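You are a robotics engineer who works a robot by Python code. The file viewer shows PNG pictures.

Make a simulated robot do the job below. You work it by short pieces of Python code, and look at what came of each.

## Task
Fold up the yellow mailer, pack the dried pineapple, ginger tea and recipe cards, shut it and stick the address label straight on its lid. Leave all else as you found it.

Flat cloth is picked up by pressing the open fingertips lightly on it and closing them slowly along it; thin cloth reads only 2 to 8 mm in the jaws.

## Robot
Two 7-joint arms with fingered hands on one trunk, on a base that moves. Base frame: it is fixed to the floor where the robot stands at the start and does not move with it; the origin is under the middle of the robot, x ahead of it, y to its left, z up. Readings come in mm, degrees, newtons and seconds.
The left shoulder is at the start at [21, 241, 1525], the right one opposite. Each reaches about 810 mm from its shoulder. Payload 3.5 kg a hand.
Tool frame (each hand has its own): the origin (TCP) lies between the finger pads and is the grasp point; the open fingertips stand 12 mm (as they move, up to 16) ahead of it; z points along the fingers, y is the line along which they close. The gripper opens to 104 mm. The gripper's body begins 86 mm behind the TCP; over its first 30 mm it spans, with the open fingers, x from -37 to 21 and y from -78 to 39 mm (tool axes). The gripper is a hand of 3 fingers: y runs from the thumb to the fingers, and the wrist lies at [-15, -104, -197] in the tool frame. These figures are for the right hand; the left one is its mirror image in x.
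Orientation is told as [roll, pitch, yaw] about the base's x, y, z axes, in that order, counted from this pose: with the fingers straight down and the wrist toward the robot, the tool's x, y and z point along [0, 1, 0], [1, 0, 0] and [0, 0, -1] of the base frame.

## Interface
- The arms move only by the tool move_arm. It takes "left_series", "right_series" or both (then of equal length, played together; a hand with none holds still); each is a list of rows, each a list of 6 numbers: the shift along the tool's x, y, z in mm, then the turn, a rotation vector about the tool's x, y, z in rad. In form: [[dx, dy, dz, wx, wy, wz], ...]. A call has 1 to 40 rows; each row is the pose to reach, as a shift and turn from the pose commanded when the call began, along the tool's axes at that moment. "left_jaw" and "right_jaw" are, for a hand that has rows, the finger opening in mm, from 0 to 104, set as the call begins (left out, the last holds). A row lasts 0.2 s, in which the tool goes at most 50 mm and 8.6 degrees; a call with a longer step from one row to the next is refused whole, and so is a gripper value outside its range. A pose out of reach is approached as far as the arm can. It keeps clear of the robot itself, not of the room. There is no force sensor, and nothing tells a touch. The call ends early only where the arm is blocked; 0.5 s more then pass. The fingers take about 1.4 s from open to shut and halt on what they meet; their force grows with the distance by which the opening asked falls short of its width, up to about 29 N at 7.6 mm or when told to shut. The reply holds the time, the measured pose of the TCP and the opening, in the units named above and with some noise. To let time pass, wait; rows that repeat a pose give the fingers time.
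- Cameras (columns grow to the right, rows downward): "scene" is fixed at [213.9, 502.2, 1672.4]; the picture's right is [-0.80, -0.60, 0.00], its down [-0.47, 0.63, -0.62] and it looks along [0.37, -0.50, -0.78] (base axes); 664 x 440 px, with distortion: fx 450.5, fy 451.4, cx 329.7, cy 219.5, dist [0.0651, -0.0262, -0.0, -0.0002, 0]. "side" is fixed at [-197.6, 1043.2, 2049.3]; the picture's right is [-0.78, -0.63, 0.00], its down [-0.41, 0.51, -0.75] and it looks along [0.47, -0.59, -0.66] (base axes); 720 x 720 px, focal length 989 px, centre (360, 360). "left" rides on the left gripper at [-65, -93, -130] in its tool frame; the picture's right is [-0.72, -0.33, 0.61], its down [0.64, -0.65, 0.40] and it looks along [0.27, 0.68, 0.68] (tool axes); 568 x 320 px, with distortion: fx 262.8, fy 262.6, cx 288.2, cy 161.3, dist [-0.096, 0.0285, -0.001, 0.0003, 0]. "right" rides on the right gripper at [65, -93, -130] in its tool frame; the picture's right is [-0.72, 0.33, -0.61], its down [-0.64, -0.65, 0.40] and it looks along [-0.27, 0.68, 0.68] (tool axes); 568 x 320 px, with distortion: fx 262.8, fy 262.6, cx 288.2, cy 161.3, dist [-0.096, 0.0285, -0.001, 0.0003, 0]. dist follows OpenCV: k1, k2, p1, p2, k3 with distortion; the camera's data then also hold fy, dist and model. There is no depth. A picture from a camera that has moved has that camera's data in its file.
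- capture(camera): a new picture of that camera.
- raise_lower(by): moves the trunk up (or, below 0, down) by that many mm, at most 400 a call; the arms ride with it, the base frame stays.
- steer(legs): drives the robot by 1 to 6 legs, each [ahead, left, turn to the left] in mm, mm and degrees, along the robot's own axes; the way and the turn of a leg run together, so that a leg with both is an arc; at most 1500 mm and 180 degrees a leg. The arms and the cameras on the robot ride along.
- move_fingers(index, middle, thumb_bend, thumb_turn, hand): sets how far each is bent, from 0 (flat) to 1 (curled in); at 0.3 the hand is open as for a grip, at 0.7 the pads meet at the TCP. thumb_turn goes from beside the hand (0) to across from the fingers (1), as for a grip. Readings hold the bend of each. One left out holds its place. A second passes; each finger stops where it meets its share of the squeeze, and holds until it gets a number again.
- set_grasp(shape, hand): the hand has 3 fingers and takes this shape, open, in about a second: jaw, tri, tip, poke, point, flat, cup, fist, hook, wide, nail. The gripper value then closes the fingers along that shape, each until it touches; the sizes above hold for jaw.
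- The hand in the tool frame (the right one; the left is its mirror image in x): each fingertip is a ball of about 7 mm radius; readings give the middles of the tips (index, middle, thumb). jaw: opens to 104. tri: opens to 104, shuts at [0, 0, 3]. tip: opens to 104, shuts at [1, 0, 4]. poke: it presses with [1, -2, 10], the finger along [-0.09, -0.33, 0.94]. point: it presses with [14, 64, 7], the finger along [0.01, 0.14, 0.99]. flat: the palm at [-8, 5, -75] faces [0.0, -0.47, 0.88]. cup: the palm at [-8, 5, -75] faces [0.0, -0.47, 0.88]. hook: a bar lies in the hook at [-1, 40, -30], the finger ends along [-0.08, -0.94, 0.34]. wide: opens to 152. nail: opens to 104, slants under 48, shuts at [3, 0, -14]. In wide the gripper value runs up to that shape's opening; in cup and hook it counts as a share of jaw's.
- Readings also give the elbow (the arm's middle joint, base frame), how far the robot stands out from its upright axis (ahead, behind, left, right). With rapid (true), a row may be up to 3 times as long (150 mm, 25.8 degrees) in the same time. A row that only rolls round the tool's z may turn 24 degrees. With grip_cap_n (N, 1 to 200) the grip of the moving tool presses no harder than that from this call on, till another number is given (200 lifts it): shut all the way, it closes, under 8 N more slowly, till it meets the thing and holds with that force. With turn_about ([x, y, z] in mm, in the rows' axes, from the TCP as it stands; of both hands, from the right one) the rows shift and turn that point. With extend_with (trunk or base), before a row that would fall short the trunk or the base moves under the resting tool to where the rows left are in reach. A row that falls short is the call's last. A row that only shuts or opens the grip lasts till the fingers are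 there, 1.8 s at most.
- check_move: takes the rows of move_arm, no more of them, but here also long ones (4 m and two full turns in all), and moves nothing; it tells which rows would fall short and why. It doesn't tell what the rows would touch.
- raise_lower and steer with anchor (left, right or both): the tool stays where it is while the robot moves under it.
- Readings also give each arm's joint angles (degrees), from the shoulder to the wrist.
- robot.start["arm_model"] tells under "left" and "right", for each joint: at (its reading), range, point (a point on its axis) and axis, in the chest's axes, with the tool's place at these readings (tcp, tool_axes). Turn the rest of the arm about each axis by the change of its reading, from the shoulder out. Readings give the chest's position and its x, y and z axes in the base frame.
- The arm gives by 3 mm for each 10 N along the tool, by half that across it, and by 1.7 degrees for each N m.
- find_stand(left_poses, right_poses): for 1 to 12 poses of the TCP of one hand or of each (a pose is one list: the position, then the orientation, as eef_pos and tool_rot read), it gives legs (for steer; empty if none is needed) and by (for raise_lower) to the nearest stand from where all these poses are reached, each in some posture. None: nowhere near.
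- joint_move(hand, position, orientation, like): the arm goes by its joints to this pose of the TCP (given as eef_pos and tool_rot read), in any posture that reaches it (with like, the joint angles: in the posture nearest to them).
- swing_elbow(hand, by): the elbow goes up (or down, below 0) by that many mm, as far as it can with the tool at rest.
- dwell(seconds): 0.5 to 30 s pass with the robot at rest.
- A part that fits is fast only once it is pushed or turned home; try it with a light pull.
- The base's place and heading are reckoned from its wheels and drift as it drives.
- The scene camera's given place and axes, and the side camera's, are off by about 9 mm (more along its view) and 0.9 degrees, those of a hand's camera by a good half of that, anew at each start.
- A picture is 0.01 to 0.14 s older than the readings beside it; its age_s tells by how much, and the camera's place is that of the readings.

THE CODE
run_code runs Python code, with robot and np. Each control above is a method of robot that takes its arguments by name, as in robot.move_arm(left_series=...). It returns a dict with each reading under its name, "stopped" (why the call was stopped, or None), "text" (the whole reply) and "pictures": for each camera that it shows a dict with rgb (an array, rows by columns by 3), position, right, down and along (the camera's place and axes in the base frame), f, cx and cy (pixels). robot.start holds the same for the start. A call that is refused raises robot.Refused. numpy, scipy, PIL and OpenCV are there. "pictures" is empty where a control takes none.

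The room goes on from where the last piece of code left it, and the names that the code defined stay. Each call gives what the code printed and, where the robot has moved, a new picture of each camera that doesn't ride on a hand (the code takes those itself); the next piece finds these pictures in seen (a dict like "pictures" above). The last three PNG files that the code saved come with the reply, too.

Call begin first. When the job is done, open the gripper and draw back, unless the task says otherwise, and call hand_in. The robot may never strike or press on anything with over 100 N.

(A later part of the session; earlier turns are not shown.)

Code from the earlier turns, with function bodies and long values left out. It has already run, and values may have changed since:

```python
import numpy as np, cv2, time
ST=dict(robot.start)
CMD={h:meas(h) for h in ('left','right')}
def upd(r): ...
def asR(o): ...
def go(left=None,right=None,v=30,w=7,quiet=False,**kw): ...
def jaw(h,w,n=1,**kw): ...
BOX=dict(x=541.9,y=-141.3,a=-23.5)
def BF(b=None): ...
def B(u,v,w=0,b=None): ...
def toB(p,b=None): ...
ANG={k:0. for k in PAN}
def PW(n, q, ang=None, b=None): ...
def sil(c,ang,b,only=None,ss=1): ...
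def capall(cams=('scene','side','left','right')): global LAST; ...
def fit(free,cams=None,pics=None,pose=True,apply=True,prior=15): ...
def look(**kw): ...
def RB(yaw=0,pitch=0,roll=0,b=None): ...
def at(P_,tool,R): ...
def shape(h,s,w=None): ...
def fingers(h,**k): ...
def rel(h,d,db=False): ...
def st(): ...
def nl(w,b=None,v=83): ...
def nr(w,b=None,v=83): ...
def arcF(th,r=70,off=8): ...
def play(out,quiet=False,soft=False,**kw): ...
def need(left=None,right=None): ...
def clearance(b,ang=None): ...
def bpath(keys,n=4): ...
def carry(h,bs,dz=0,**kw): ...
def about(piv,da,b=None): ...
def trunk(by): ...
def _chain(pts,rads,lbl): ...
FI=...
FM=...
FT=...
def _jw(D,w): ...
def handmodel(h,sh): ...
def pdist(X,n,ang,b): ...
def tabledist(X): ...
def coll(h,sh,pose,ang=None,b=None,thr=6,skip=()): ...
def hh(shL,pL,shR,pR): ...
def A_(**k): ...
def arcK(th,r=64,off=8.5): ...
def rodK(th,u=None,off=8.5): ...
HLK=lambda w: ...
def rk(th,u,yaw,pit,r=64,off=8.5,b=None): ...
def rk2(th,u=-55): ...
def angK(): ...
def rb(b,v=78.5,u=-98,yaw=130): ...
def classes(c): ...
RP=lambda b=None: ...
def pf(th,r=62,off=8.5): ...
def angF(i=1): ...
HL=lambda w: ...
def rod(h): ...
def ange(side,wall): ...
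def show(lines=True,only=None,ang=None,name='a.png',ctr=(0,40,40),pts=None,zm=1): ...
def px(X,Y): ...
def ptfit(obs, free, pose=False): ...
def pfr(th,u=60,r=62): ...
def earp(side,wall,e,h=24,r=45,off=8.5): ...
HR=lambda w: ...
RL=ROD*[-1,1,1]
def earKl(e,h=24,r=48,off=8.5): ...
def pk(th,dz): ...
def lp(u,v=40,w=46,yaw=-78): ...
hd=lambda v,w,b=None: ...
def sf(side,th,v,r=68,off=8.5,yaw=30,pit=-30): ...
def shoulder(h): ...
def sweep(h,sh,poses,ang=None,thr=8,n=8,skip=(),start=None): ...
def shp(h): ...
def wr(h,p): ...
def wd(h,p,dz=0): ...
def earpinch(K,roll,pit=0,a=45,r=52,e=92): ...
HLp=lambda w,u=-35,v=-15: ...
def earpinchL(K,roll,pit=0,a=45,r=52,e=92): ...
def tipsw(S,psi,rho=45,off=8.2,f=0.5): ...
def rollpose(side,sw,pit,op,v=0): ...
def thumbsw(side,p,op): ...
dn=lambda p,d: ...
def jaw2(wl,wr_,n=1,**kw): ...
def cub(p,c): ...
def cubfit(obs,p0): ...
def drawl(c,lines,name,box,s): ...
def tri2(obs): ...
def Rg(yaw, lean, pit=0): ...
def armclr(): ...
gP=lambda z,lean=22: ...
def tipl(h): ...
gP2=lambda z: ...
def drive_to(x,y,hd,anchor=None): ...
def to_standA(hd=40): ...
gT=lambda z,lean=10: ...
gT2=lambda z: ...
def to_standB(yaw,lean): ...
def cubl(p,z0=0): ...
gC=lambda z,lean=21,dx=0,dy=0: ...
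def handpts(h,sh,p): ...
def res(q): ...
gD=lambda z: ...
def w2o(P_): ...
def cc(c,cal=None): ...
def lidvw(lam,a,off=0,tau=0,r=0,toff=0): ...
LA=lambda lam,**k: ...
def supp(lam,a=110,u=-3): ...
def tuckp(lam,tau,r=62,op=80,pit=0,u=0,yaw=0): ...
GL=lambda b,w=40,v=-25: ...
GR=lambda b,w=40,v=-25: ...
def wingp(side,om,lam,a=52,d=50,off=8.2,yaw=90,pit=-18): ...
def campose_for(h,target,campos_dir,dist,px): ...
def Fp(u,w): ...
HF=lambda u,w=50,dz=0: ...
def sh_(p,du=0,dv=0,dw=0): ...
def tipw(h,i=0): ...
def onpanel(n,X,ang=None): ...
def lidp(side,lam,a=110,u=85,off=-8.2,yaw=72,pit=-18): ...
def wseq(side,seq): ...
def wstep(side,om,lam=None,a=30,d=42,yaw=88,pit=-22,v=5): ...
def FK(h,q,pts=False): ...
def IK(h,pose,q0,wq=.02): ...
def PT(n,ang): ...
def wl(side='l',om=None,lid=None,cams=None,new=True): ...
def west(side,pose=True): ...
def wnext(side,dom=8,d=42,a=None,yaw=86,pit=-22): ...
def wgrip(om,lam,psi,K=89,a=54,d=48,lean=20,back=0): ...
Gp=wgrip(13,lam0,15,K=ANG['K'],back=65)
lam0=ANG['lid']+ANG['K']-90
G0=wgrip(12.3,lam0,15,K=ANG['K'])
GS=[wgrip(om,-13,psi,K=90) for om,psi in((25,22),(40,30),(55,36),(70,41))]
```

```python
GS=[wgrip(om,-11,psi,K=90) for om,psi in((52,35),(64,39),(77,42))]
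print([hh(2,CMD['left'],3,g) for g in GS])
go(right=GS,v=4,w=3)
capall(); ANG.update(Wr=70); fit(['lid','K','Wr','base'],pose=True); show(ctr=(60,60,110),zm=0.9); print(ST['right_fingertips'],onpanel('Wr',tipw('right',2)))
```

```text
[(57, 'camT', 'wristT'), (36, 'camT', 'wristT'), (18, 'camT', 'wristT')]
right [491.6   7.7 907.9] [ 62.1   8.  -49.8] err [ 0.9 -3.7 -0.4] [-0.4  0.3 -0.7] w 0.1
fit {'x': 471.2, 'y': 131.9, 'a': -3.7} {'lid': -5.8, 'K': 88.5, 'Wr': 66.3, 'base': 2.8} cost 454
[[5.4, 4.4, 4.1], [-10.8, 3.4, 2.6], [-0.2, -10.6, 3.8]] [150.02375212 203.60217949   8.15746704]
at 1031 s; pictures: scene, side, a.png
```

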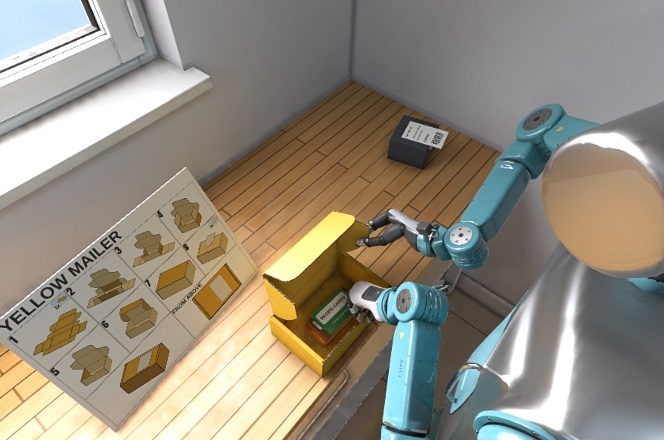

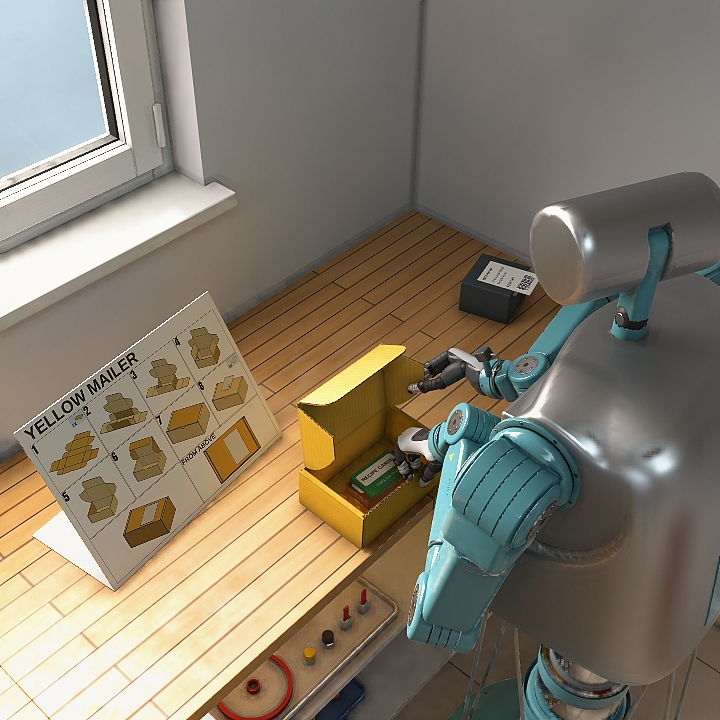

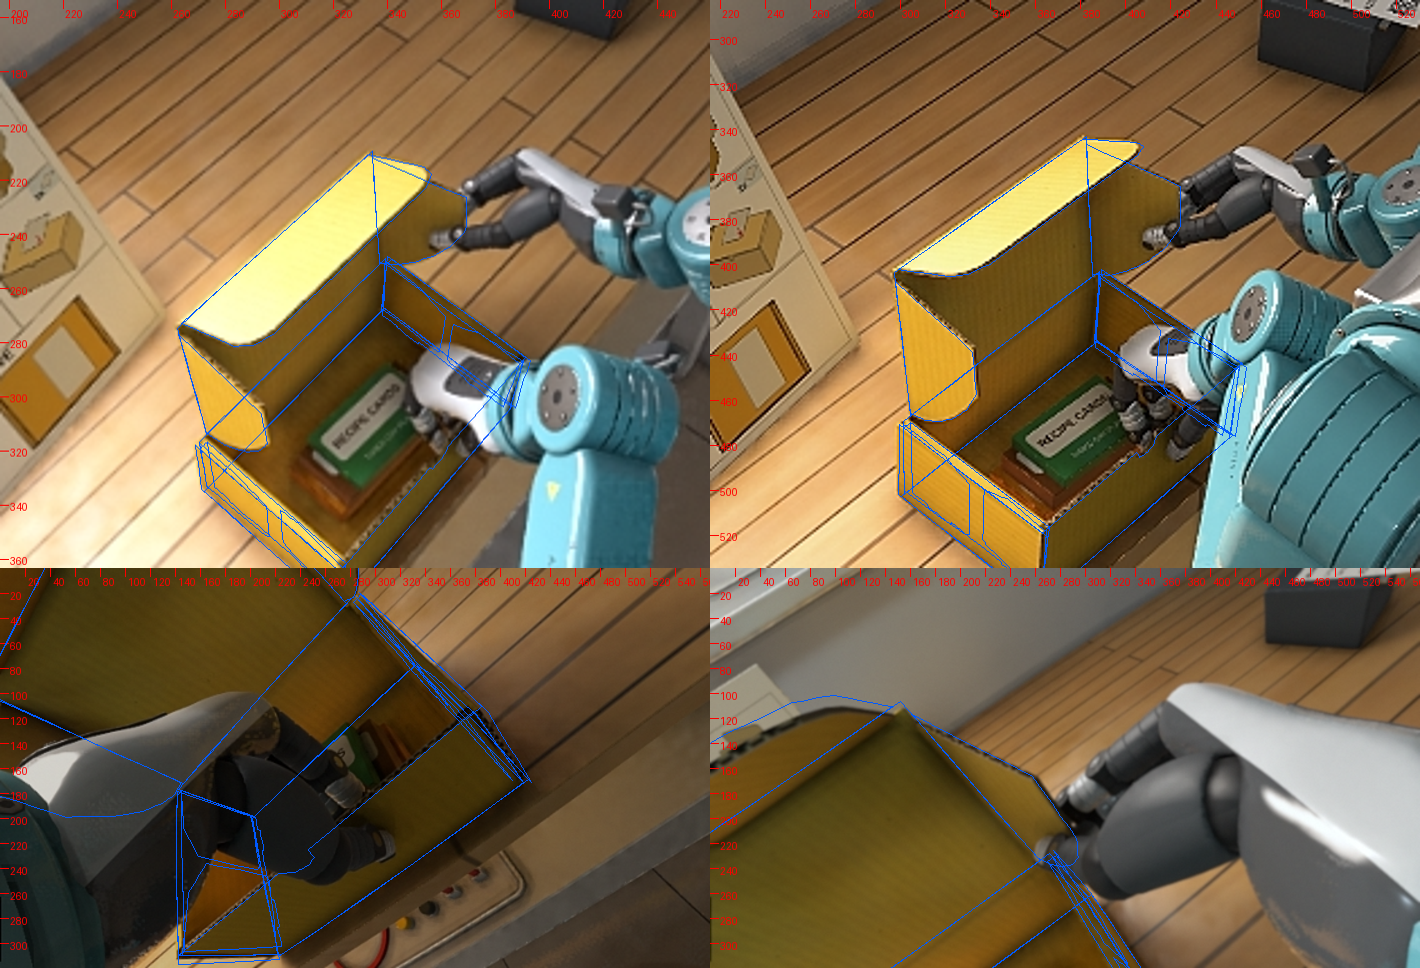

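```python
g=CMD['right']
go(right=wgrip(58,-9,36,K=89),v=5,w=4,quiet=True)
jaw('right',44)
R=asR(CMD['right'][1])
go(right=(CMD['right'][0]-R[:,2]*55,R),v=14,quiet=True)
capall(); ANG.update(Wr=42,base=0); fit(['lid','K','Wr'],pose=True); show(ctr=(60,60,110),zm=0.9); A0=dict(ANG)
def wpush(om,lam,psi,K=88,a=62,d=44,lean=15,gap=0):
    ang=dict(ANG,K=K,lid=lam-(K-90),Wr=om,base=0); p,R=wgrip(om,lam,psi,K,a,d,lean)
    n=PW('Wr',np.array([[100+d,151.5+a,-1.]]),ang)[0]-PW('Wr',np.array([[100+d,151.5+a,0.]]),ang)[0]
    for off in np.arange(45,0,-.5):
        X,r,l=handpts('right',0,(p+n*off,R))
        if (pdist(X,'Wr',ang,BOX)-r).min()<=gap: break
    q=(p+n*off,R); X,r,l=handpts('right',0,q); D=pdist(X,'Wr',ang,BOX)-r; j=D.argmin(); c=onpanel('Wr',X[j],ang)
    print(om,'off',off,l[j],np.round([c[0]-100,c[1]-151.5]),{k:v for k,v in coll('right',0,q,ang,thr=10).items() if not k.startswith('Wr')},hh(2,CMD['left'],0,q),round(wd('right',q)))
    return q
lam0=ANG['lid']+ANG['K']-90
WP=[wpush(ANG['Wr'],lam0,-8,gap=10,a=58),wpush(55,-9,-4,a=58),wpush(70,-9,0,a=58),wpush(85,-10,4),wpush(100,-13,8),wpush(115,-17,12,K=86),wpush(131,-22,16,K=85)]
```

```text
fit {'x': 471.2, 'y': 131.9, 'a': -3.8} {'lid': -8.8, 'K': 88.0, 'Wr': 36.9} cost 355
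36.855044473236724 off 23.5 thu2 [49. 58.] {} (130, 'ind0', 'thu2') 470
55 off 12.0 thu2 [50. 58.] {} (104, 'ind0', 'thu2') 434
70 off 11.0 thu2 [51. 58.] {} (91, 'ind0', 'thu2') 413
85 off 9.5 thu2 [51. 62.] {} (80, 'ind0', 'thu2') 392
100 off 10.0 ind2 [39. 68.] {} (74, 'ind0', 'thu2') 378
115 off 11.0 ind2 [40. 68.] {} (75, 'ind0', 'thu2') 370
131 off 12.0 ind2 [40. 68.] {} (78, 'ind0', 'thu1') 367
at 1035 s; pictures: scene, side, a.png
```

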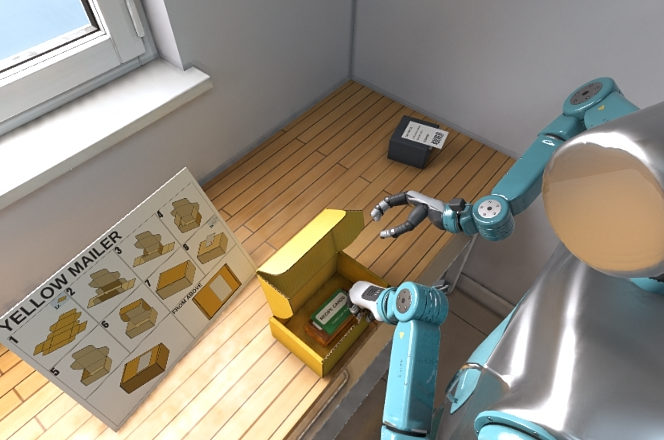

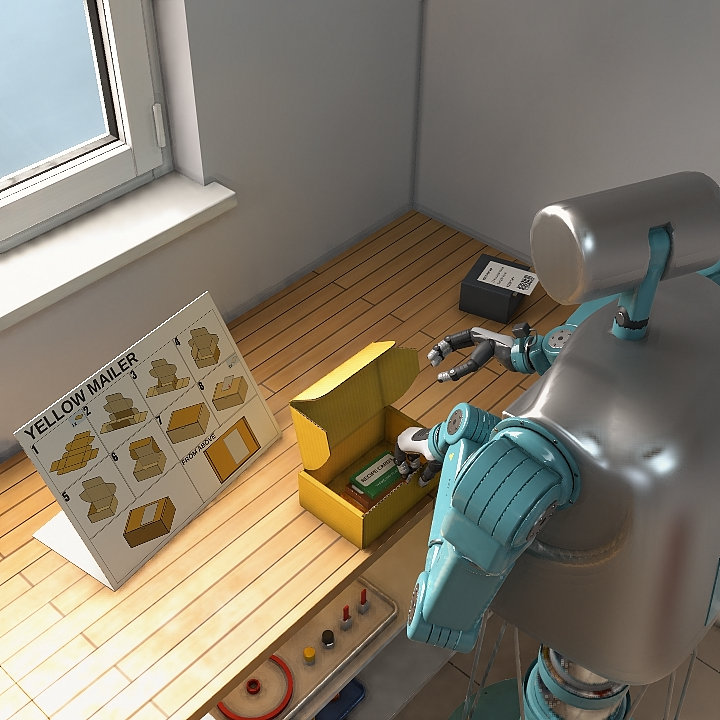

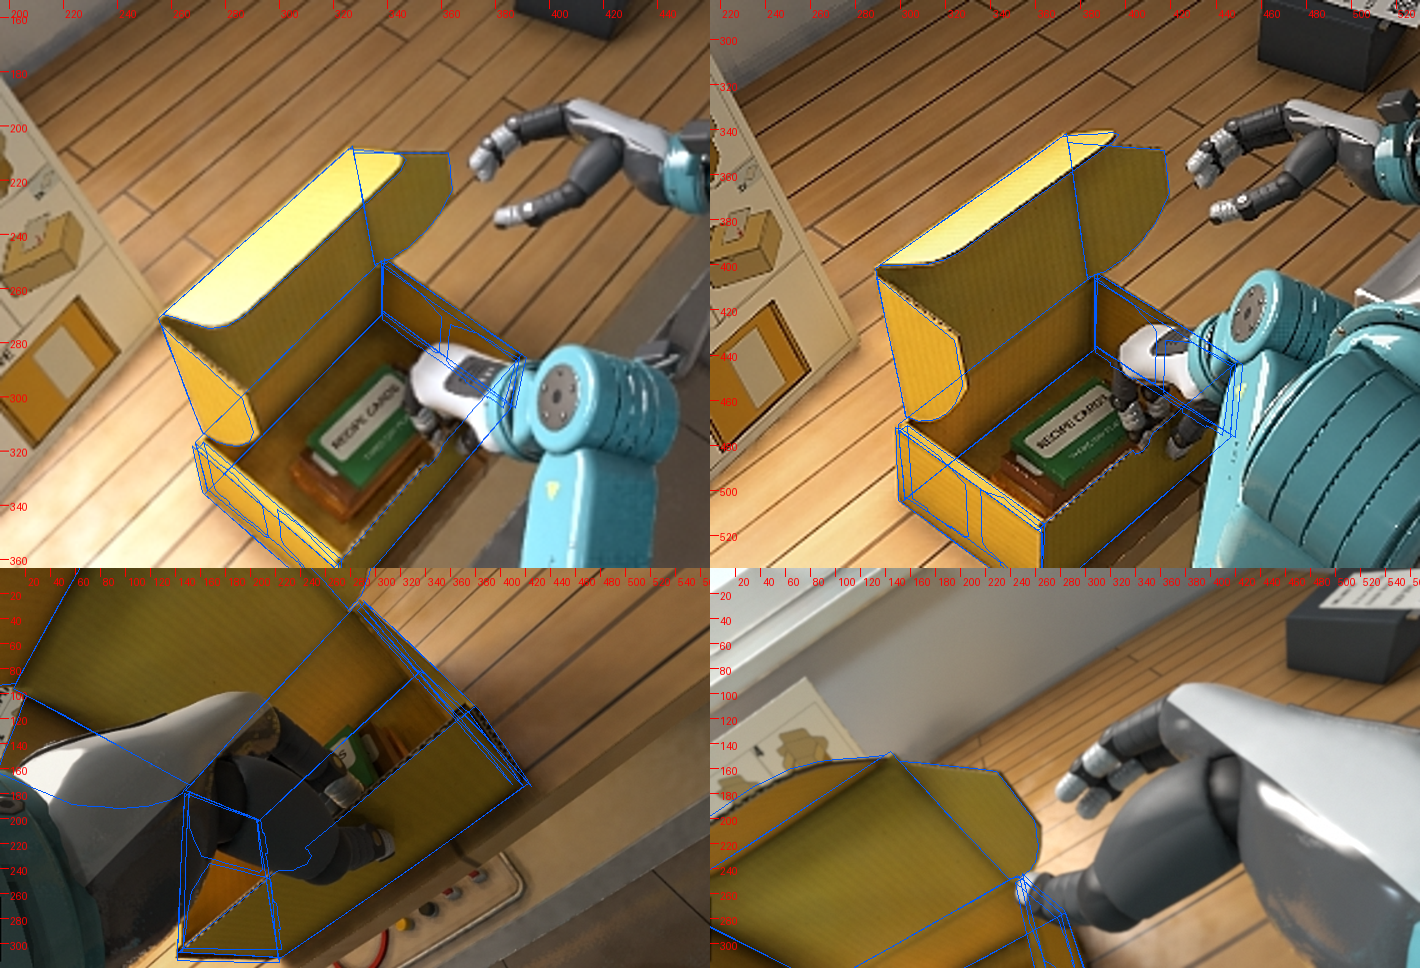

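```python
WP=[wpush(ANG['Wr'],lam0,-8,gap=10,a=52),wpush(52,-8,-4,a=52,K=89),wpush(68,-6,0,a=54,K=90),wpush(85,-8,4,a=60,K=90),wpush(100,-12,8,d=46,K=89)]
pa=sh_(WP[0],45,-8)
R=asR(CMD['right'][1]); p1=(CMD['right'][0]-R[:,2]*10,R)
print(sweep('right',0,[p1,pa,WP[0]],thr=14)); assert need(right=[p1,pa]+WP)
jaw('right',0,grip_cap_n=20)
go(right=[p1,pa,WP[0]],v=20,quiet=True)
go(right=WP[1:3],v=6,w=4)
capall(); ANG.update(Wr=64); fit(['lid','K','Wr','base'],pose=True); show(ctr=(60,60,110),zm=0.9,name='b.png')
if ANG['Wr']>54:
    go(right=WP[3:],v=6,w=4)
    capall(); ANG.update(Wr=96,base=0); fit(['lid','K','Wr'],pose=True); show(ctr=(60,60,110),zm=0.9)
```

```text
36.855044473236724 off 23.5 thu2 [49. 52.] {} (129, 'ind0', 'thu2') 473
52 off 12.5 thu2 [50. 52.] {} (104, 'ind0', 'thu2') 438
68 off 11.0 thu2 [51. 54.] {} (88, 'ind0', 'thu2') 414
85 off 9.5 thu2 [51. 60.] {} (76, 'ind0', 'thu2') 391
100 off 10.0 ind2 [41. 68.] {} (71, 'ind0', 'thu2') 375
{'Wr:thu2': (10, np.float64(3.0))}
right [503.8  -2.3 902.1] [74.9  6.2 -3.9] err [ 2.  -1.9 -1.1] [-0.1  0.2 -0.1] w 0.1
fit {'x': 471.2, 'y': 132.5, 'a': -3.7} {'lid': -8.5, 'K': 89.5, 'Wr': 65.7, 'base': 0.8} cost 653
right [504.4  22.6 915.7] [ 73.2  12.2 -12.1] err [ 2.2 -1.8 -0.5] [-0.   0.3 -0.1] w 0.1
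fit {'x': 471.2, 'y': 131.7, 'a': -3.8} {'lid': -12.5, 'K': 88.6, 'Wr': 101.2} cost 458
at 1043 s; pictures: scene, side, b.png, a.png
```

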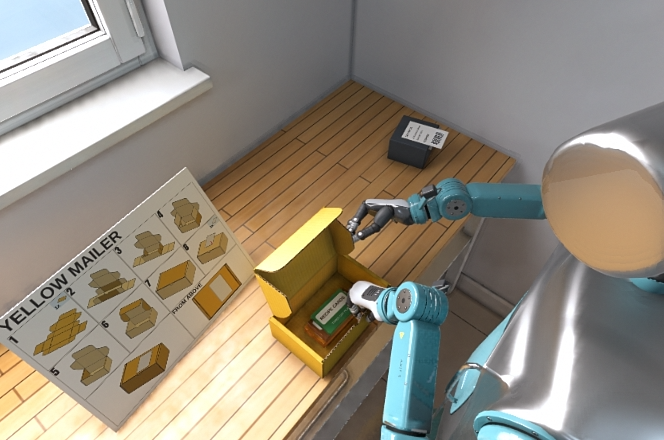

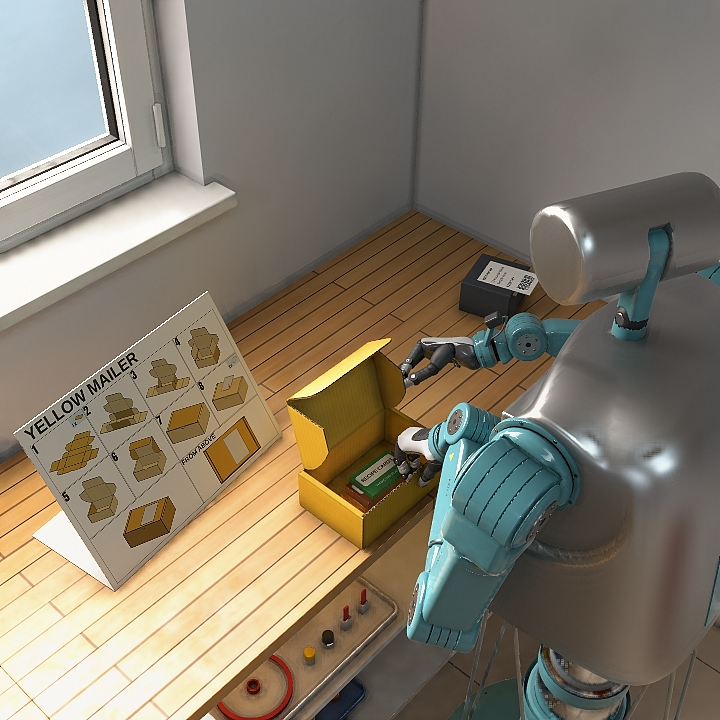

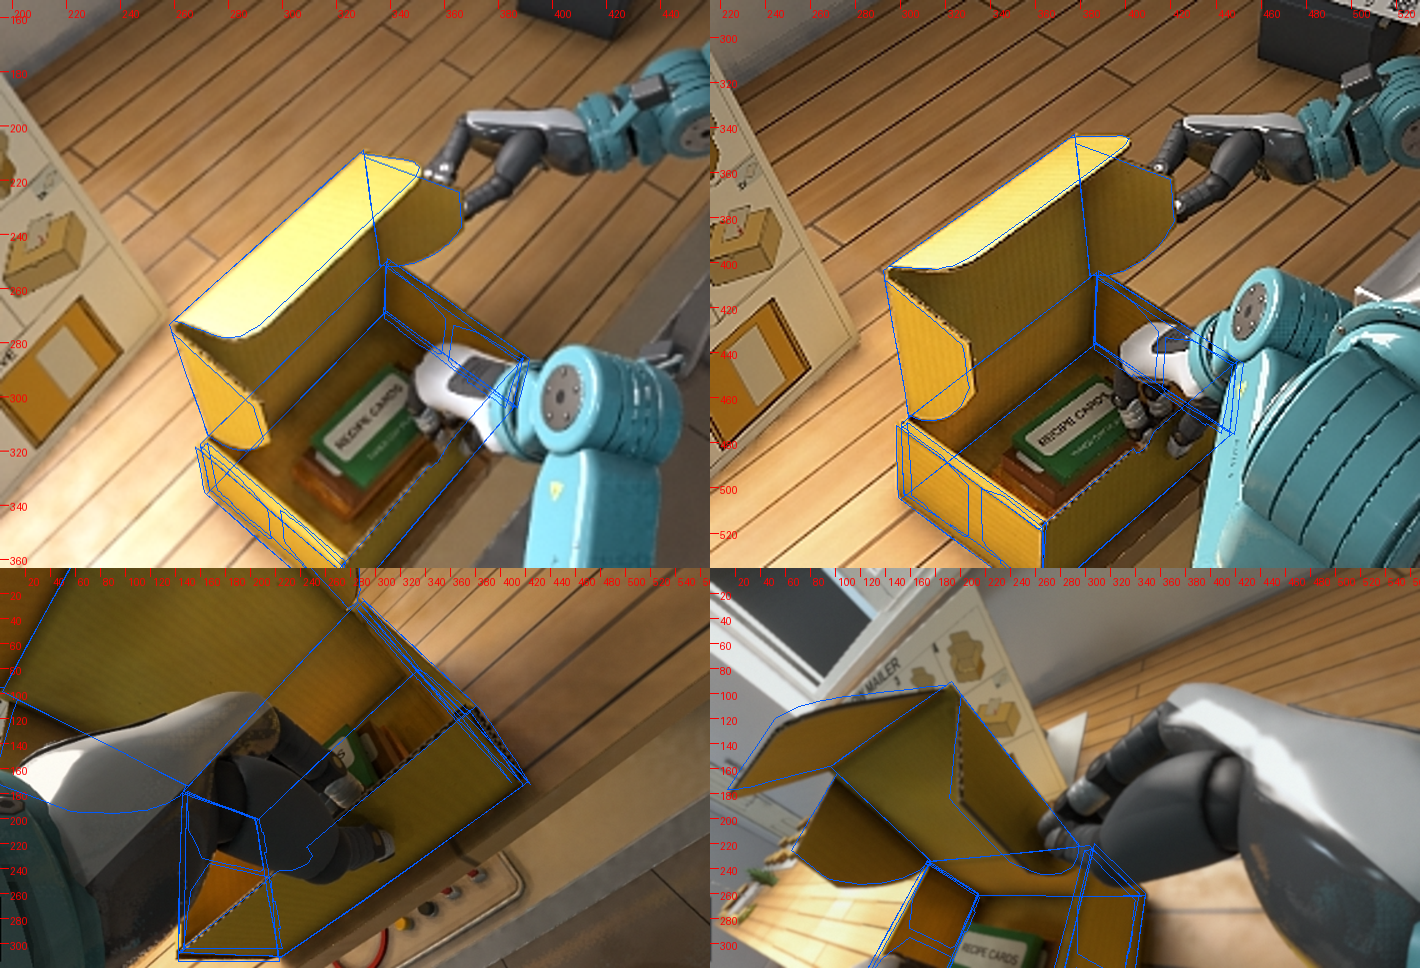

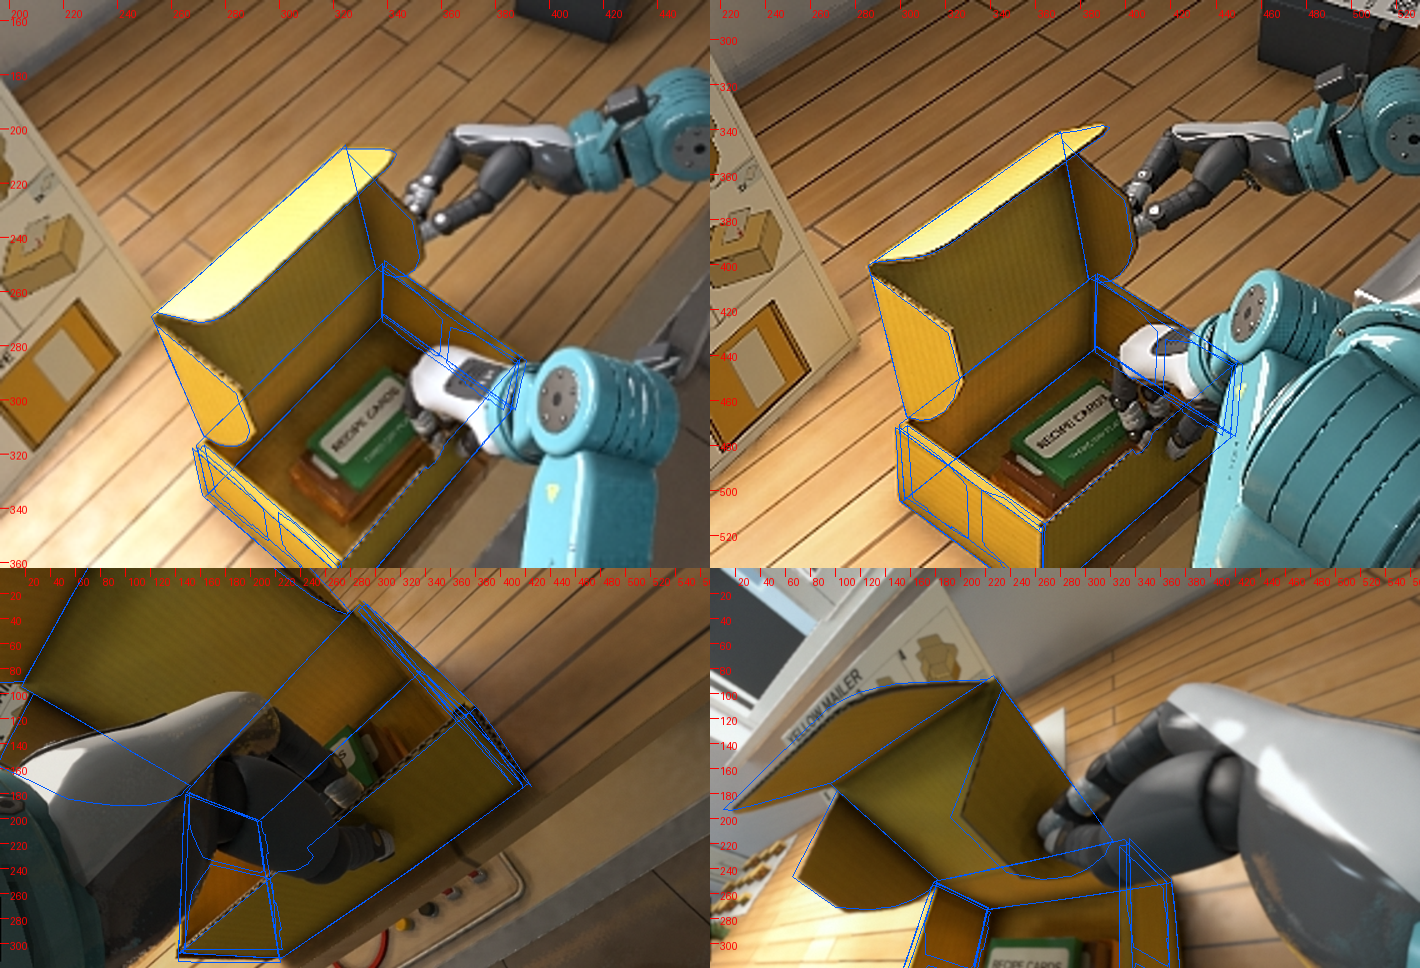

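```python
WP=[wpush(112,-15,12,K=88,d=47),wpush(124,-18,15,K=86,d=47),wpush(135,-21,18,K=85,d=47)]
go(right=WP,v=6,w=4)
capall(); ANG.update(Wr=130,lid=-16,K=85); fit(['lid','K'],pose=True); show(ctr=(60,60,110),zm=0.9,name='b.png')
print([np.round(onpanel('Wr',tipw('right',i)),1) for i in range(3)])
go(right=[sh_(CMD['right'],20,-16),sh_(CMD['right'],75,-25)],v=10,quiet=True); upd(robot.dwell(seconds=1))
capall(); ANG.update(Wr=90); fit(['lid','K','Wr'],pose=True); show(ctr=(60,60,110),zm=0.9)
```

```text
112 off 11.0 ind2 [42. 68.] {} (69, 'ind0', 'thu2') 364
124 off 11.5 ind2 [43. 68.] {} (71, 'ind0', 'thu1') 362
135 off 12.0 ind2 [43. 68.] {} (73, 'ind0', 'thu1') 361
right [526.7  48.6 918.3] [ 68.3  20.2 -23.1] err [ 1.1 -0.9 -0.2] [ 0.2  0.2 -0.2] w 0.1
fit {'x': 471.0, 'y': 131.8, 'a': -3.4} {'lid': -22.2, 'K': 87.6} cost 605
[array([144.1, 217.3,  -6. ]), array([141.9, 201. , -10.3]), array([147.6, 211.1, -11.8])]
fit {'x': 470.6, 'y': 132.0, 'a': -3.8} {'lid': -17.8, 'K': 88.3, 'Wr': 91.3} cost 555
at 1048 s; pictures: scene, side, b.png, a.png
```

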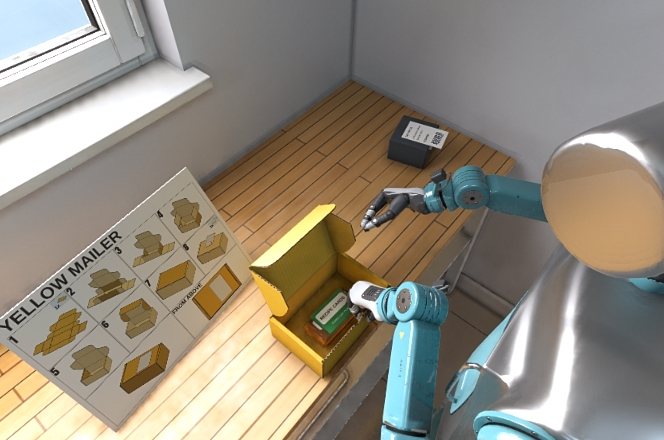

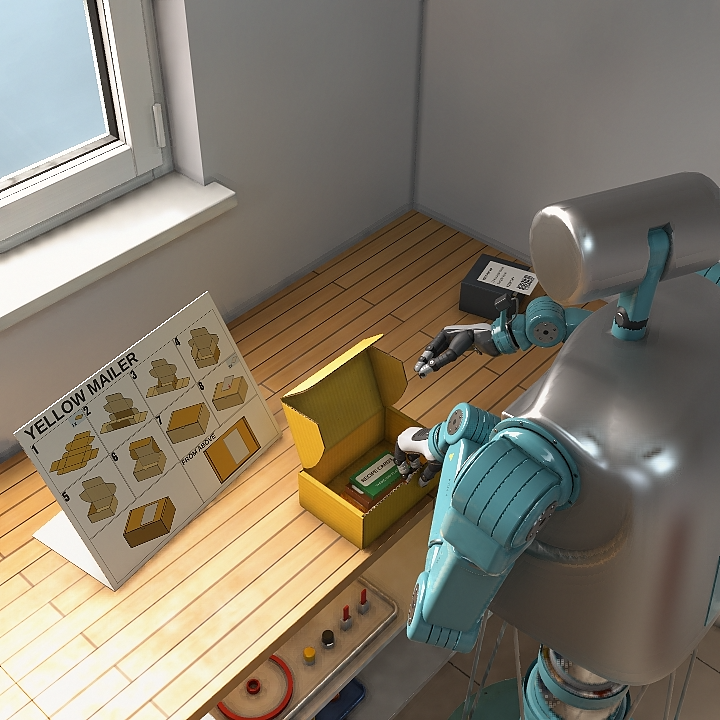

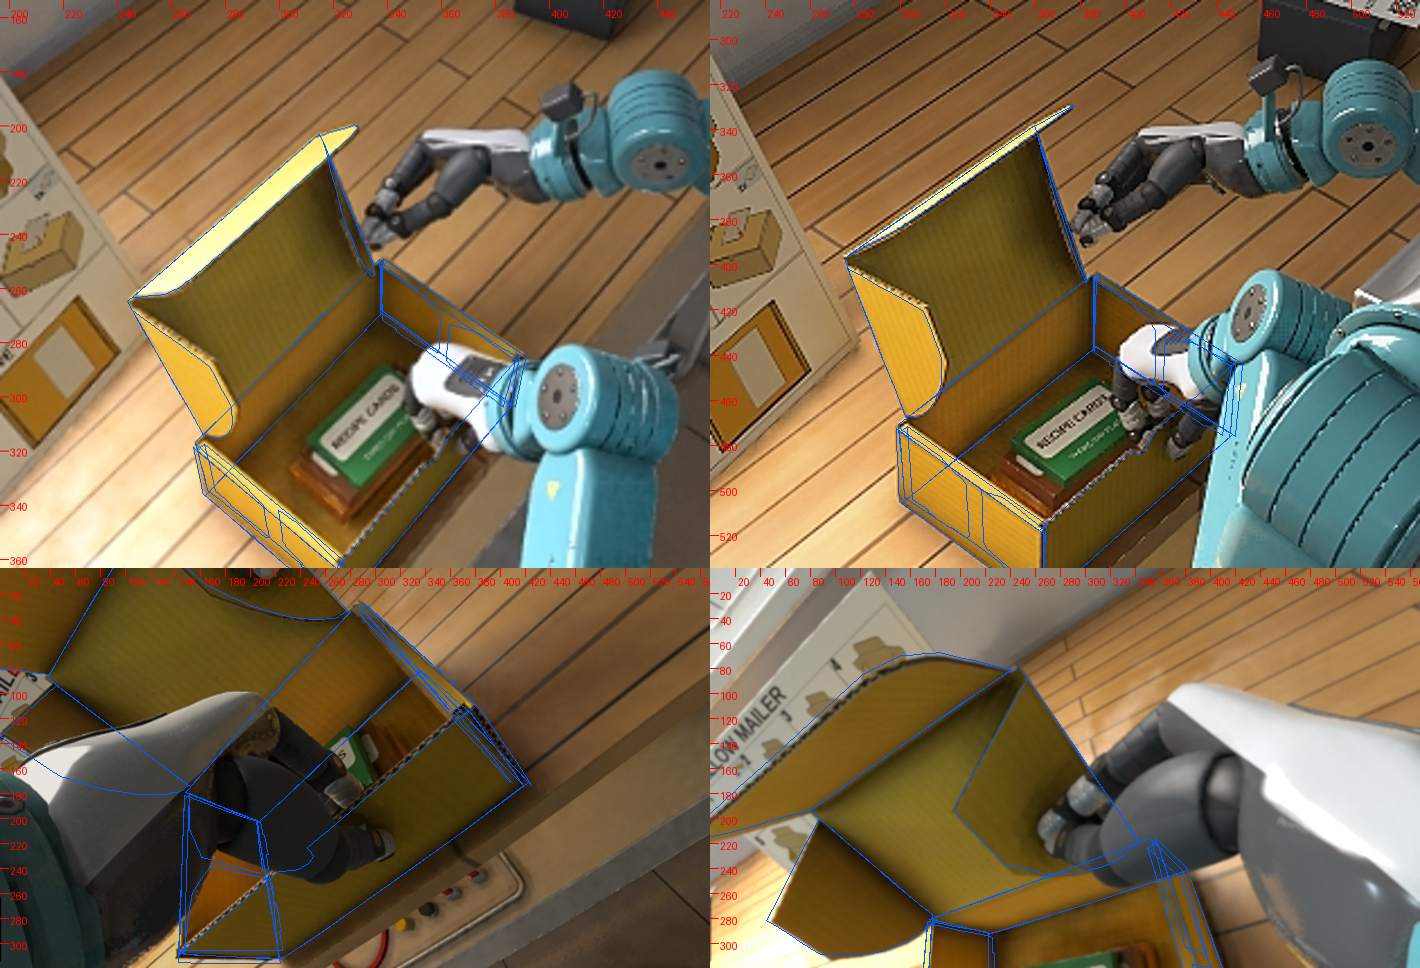

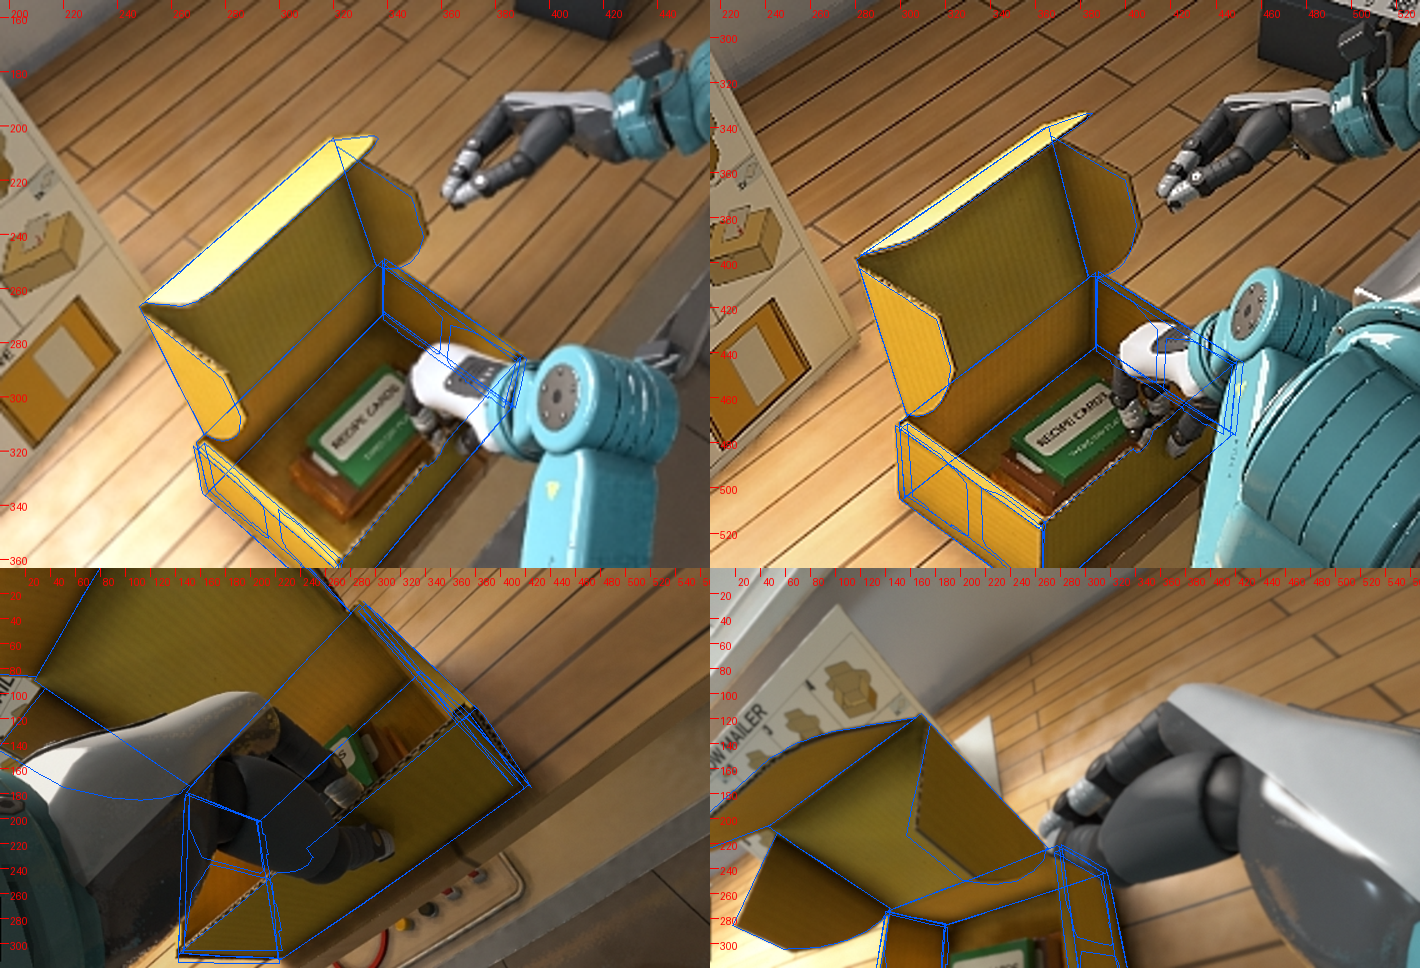

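```python
WP=[wpush(95,-20,14,K=88,d=47),wpush(115,-20,16,K=87,d=47),wpush(130,-23,19,K=86,d=47),wpush(139,-26,21,K=86,d=47)]
go(right=WP,v=7,w=4)
capall(); ANG.update(Wr=134,lid=-22,K=86); fit(['lid','K'],pose=True)
print([np.round(onpanel('Wr',tipw('right',i)),1) for i in range(3)])
go(right=[sh_(CMD['right'],20,-22),sh_(CMD['right'],85,-35)],v=10,quiet=True); upd(robot.dwell(seconds=1))
capall(); ANG.update(Wr=92); fit(['lid','K','Wr'],pose=True); show(ctr=(60,60,110),zm=0.9)
```

```text
95 off 9.5 thu2 [54. 62.] {} (81, 'ind0', 'thu2') 360
115 off 10.5 ind2 [42. 68.] {} (74, 'ind0', 'thu2') 356
130 off 11.5 ind2 [43. 68.] {} (74, 'ind0', 'thu1') 356
139 off 12.0 ind2 [44. 68.] {} (77, 'ind0', 'thu1') 359
right [533.5  50.6 918.6] [ 65.2  24.5 -27. ] err [ 1.8 -1.6 -0.6] [ 0.2  0.3 -0.1] w 0.1
fit {'x': 470.1, 'y': 131.7, 'a': -3.3} {'lid': -20.2, 'K': 84.2} cost 767
[array([144.5, 217.6,  -6.8]), array([143. , 201.4, -11.7]), array([148.1, 211.9, -12.9])]
fit {'x': 471.5, 'y': 131.9, 'a': -3.7} {'lid': -17.5, 'K': 85.5, 'Wr': 96.4} cost 603
at 1055 s; pictures: scene, side, a.png
```

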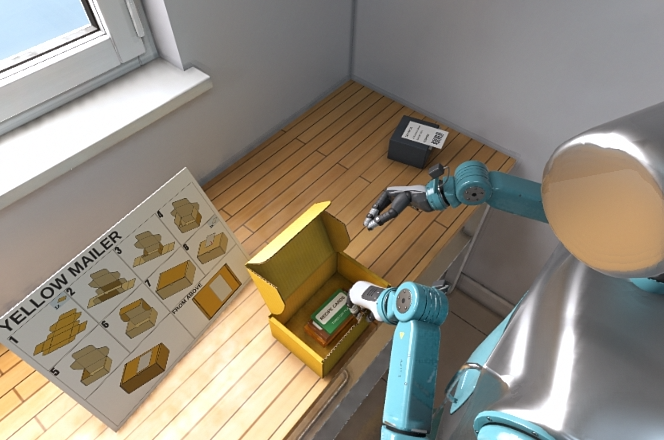

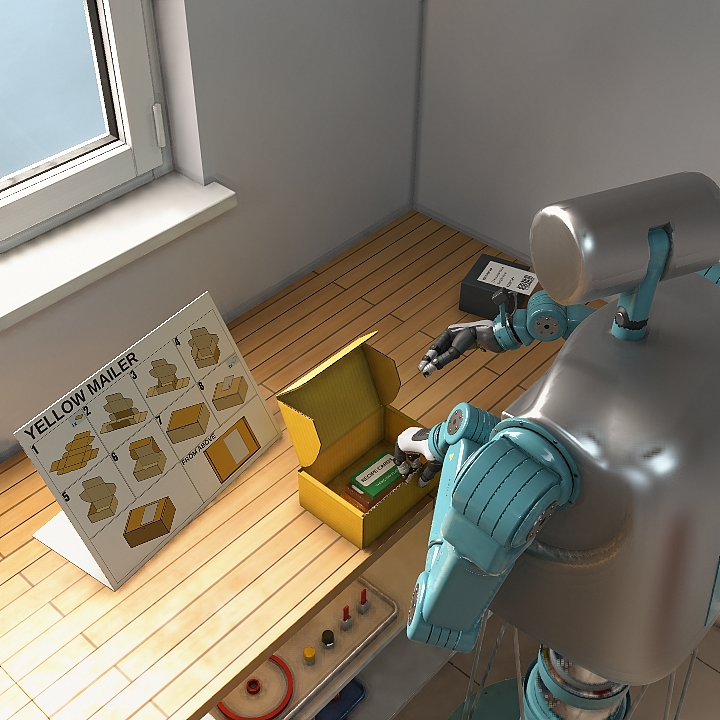

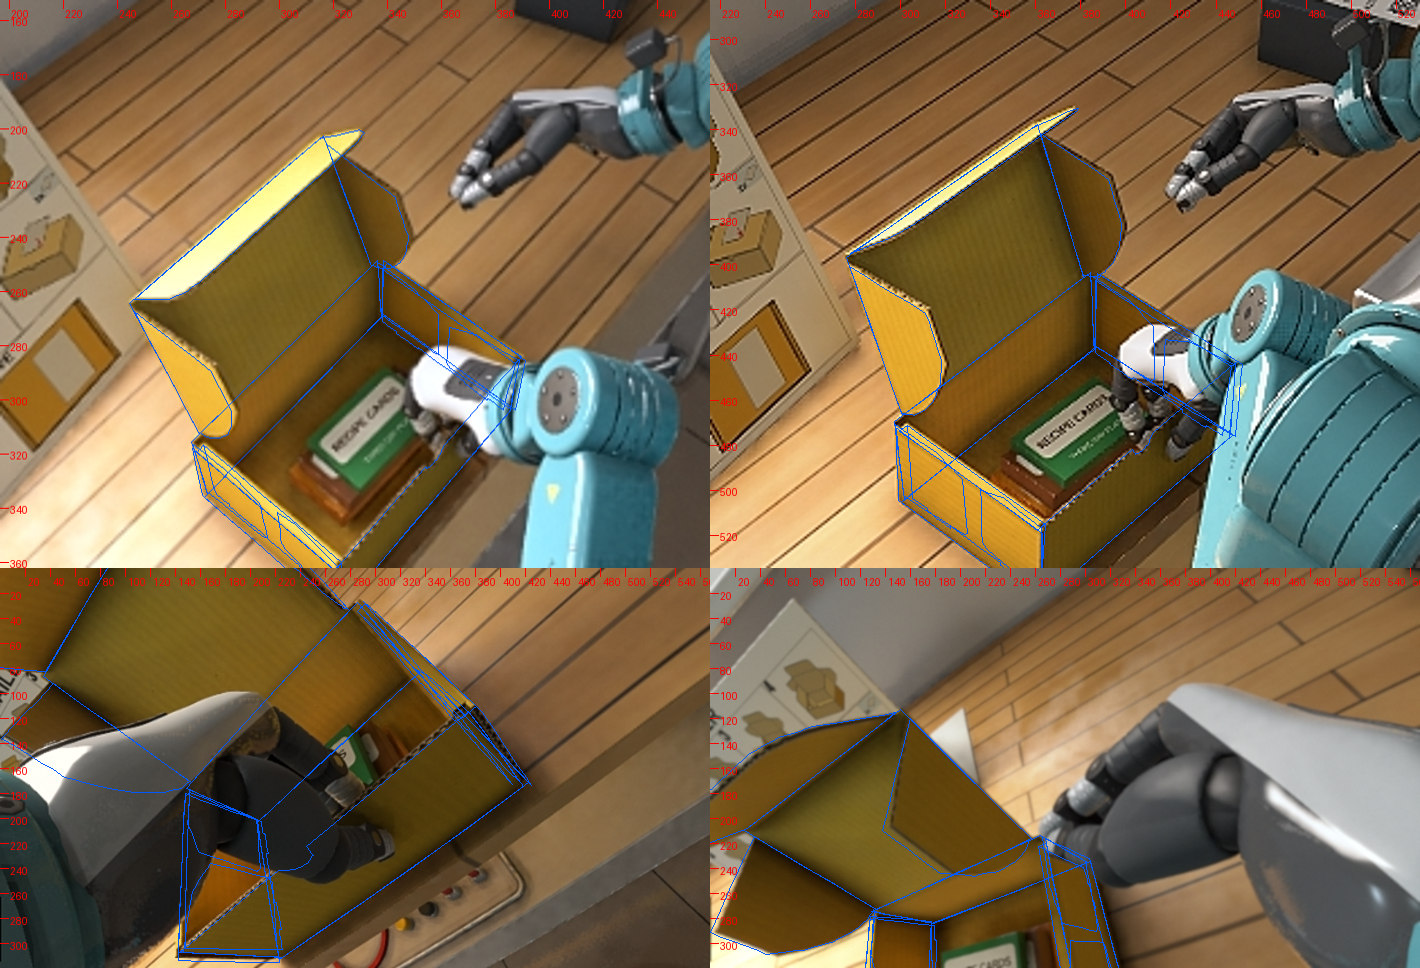

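```python
ANG.update(Wr=93,F=90); A0=dict(ANG)
print(FI.keys(),FM.keys(),FT.keys()); print(FM['flat'],FT['flat'],FI['rod'])
def LK(lam,tau,K=88): return dict(ANG,K=K,lid=lam-(K-90),tuck=tau,base=0)
def closep(lam,tau,a=100,r=52,K=88,u=-10,op=None,gapt=0):
    k0=ANG['K']; ANG['K']=K
    Pf=lidvw(lam,a,8.7); Pt=lidvw(lam,136.5,0,tau,r,8.7+gapt); ANG['K']=k0
    dv=Pf-Pt; L=np.hypot(*dv); pit=-np.degrees(np.arctan2(dv[1],dv[0])); mid=(Pf+Pt)/2
    return at(B(u,*mid),np.array([0,0,3.5]),RB(0,pit)),L-15,pit
for lam,tau,a,r in((-22,66,100,30),(0,66,100,30),(20,70,100,35),(35,85,100,45),(48,100,100,50),(55,107,100,50),(62,107,100,48)):
    p,op,pit=closep(lam,tau,a,r); print(lam,tau,'op',round(op),'pit',round(pit),np.round(toB(p[0])),coll('right',float(op),p,LK(lam,tau),thr=8),'wd',round(wd('right',p)),'tip',np.round(lidvw(lam,136.5,0,tau,76)))
for yaw in(-90,-96):
    p=at(B(-25,80,58),RL,RB(yaw,-20)); print(yaw,coll('left','rod',p,LK(0,66),thr=12),coll('left','rod',p,LK(-22,66),thr=12),round(wd('left',p)))
```

```text
dict_keys(['j104', 'j40', 'j0', 'poke', 'point', 'rod', 'nail', 'wide']) dict_keys(['j104', 'j40', 'j0', 'curl', 'flat', 'wide']) dict_keys(['j104', 'j40', 'j0', 'poke', 'point', 'nail', 'flat', 'wide'])
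[(78, -52), (95, -33), (106, -19)] [(25, -6, -76), (38, 28, -60), (41, 57, -47)] [(66, -55), (84, -38), (97, -25.5)]
-22 66 op 50 pit 82 [-10. 117. 204.] {'lid:ind2': -1, 'lid:mid2': 0, 'tuck:thu2': -1} wd 720 tip [ 75. 262.]
0 66 op 50 pit 60 [-10.  68. 212.] {'lid:ind2': -1, 'lid:mid2': 0, 'tuck:thu2': -1} wd 610 tip [  7. 249.]
20 70 op 54 pit 36 [-10.  21. 201.] {'lid:ind2': -1, 'lid:mid2': 0, 'tuck:thu2': -1} wd 488 tip [-46. 210.]
35 85 op 57 pit 8 [-10. -13. 177.] {'lid:ind2': -1, 'lid:mid2': 0, 'tuck:thu2': -1} wd 383 tip [-68. 155.]
48 100 op 55 pit -17 [-10. -30. 148.] {'lid:ind2': -1, 'lid:mid2': 0, 'tuck:thu2': -1} wd 348 tip [-65. 108.]
55 107 op 51 pit -28 [-10. -35. 133.] {'lid:ind2': -1, 'lid:mid2': 0, 'tuck:thu2': -1} wd 358 tip [-59.  87.]
62 107 op 50 pit -34 [-10. -40. 121.] {'lid:ind2': -1, 'lid:mid2': 0, 'tuck:thu2': -1} wd 371 tip [-59.  71.]
-90 {'K:ind0': -3, 'K:thu1': -8, 'K:palm0': -3, 'lid:ind0': -3, 'lid:palm0': 0, 'eKl:ind0': 3, 'eKl:thu1': -8, 'eKl:palm0': -1, 'Sl:ind0': 3, 'Sl:thu1': -8, 'Sl:palm0': -3, 'Pl:ind0': 5, 'Pl:palm0': 1, 'Il:ind0': 5, 'Il:thu2': -2, 'Il:palm0': 3, 'Wl:ind0': -3, 'Wl:palm0': 0} {'K:ind0': -3, 'K:thu1': -8, 'K:palm0': -3, 'lid:ind0': -6, 'lid:palm0': -2, 'eKl:ind0': 3, 'eKl:thu1': -8, 'eKl:palm0': -1, 'Sl:ind0': 3, 'Sl:thu1': -8, 'Sl:palm0': -3, 'Pl:ind0': 5, 'Pl:palm0': 1, 'Il:ind0': 5, 'Il:thu2': -2, 'Il:palm0': 3, 'Wl:ind0': -6, 'Wl:palm0': -2} 578
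-96 {'K:ind2': -1, 'K:thu2': 0, 'K:palm0': 4, 'lid:ind0': 3, 'lid:palm0': 6, 'eKl:ind0': 9, 'eKl:thu1': 1, 'eKl:palm0': 6, 'Sl:ind0': 9, 'Sl:thu1': -1, 'Sl:palm0': 5, 'Pl:ind0': 11, 'Pl:palm0': 9, 'Il:ind0': 11, 'Il:thu1': 6, 'Il:palm0': 10, 'Wl:ind0': 5, 'Wl:palm0': 6} {'K:ind2': -1, 'K:thu2': 0, 'K:palm0': 4, 'lid:ind0': 2, 'lid:palm0': 3, 'eKl:ind0': 9, 'eKl:thu1': 1, 'eKl:palm0': 6, 'Sl:ind0': 9, 'Sl:thu1': -1, 'Sl:palm0': 5, 'Pl:ind0': 11, 'Pl:palm0': 9, 'Il:ind0': 11, 'Il:thu1': 6, 'Il:palm0': 10, 'Wl:ind0': 2, 'Wl:palm0': 3} 599
at 1055 s; pictures: none, as the robot has not moved
```

```python
def fingp(lam,a=120,op=100,pit=10,K=88,u=-15,gap=0):
    k0=ANG['K']; ANG['K']=K; Pf=lidvw(lam,a,8.7+gap); ANG['K']=k0
    return at(B(u,*Pf),np.array([-2.5,op/2+7.3,3.8]),RB(0,pit))
for lam,pit,K in((-22,22,85.5),(-22,30,85.5),(-10,25,88),(5,25,89),(20,25,90),(30,18,90),(45,0,90)):
    p=fingp(lam,pit=pit,K=K); print(lam,pit,np.round(toB(p[0])),coll('right',100,p,LK(lam,66,K),thr=12),'wd',round(wd('right',p)),hh(2,CMD['left'],100,p),coll('left',2,CMD['left'],LK(lam,66,K),thr=30,skip=('F','eFr','eFl','base','Ir','Sr','Pr')))
pb=(B(-25,86,52),RB(-90,-8)); print(coll('left',0,pb,LK(45,66),thr=15),wd('left',pb))
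```

```text
-22 22 [-18.  78. 214.] {'lid:ind1': -6, 'lid:mid2': -1, 'tuck:ind1': -5, 'tuck:mid2': 8, 'tuck:thu0': 7} wd 494 (101, 'palm0', 'thu2') {}
-22 30 [-18.  82. 221.] {'lid:ind1': -3, 'lid:mid2': -1, 'tuck:ind1': -3, 'tuck:mid2': 9, 'tuck:thu0': 8} wd 524 (116, 'palm0', 'thu2') {}
-10 25 [-18.  52. 226.] {'lid:ind1': -1, 'lid:mid2': -1, 'tuck:ind1': -1, 'tuck:mid2': 9, 'tuck:thu1': 10} wd 482 (93, 'wrist0', 'thu2') {}
5 25 [-17.  19. 229.] {'lid:ind2': 0, 'lid:mid2': -1, 'tuck:ind1': 3, 'tuck:mid2': 10} wd 455 (67, 'wrist0', 'thu2') {}
20 25 [-18. -13. 225.] {'lid:ind2': 0, 'lid:mid2': -1, 'tuck:ind2': 6, 'tuck:mid2': 9} wd 429 (40, 'wrist0', 'thu2') {}
30 18 [-17. -36. 211.] {'lid:ind2': 0, 'lid:mid2': 0, 'tuck:ind2': 7, 'tuck:mid2': 9} wd 392 (13, 'wrist0', 'thu2') {'tuck:palm1': 13, 'tuck:wrist0': 10}
45 0 [-17. -66. 176.] {'lid:ind2': 0, 'lid:mid2': -1, 'tuck:ind2': 6, 'tuck:mid2': 9} wd 339 (-9, 'wrist0', 'thu1') {'lid:ind0': 26, 'lid:mid0': 24, 'lid:palm0': 25, 'tuck:thu0': -1, 'tuck:palm1': -19, 'tuck:wrist0': 11}
{'K:ind1': -5, 'K:thu1': 3, 'lid:ind1': -5, 'lid:thu1': 3} 533
at 1055 s; pictures: none, as the robot has not moved
```

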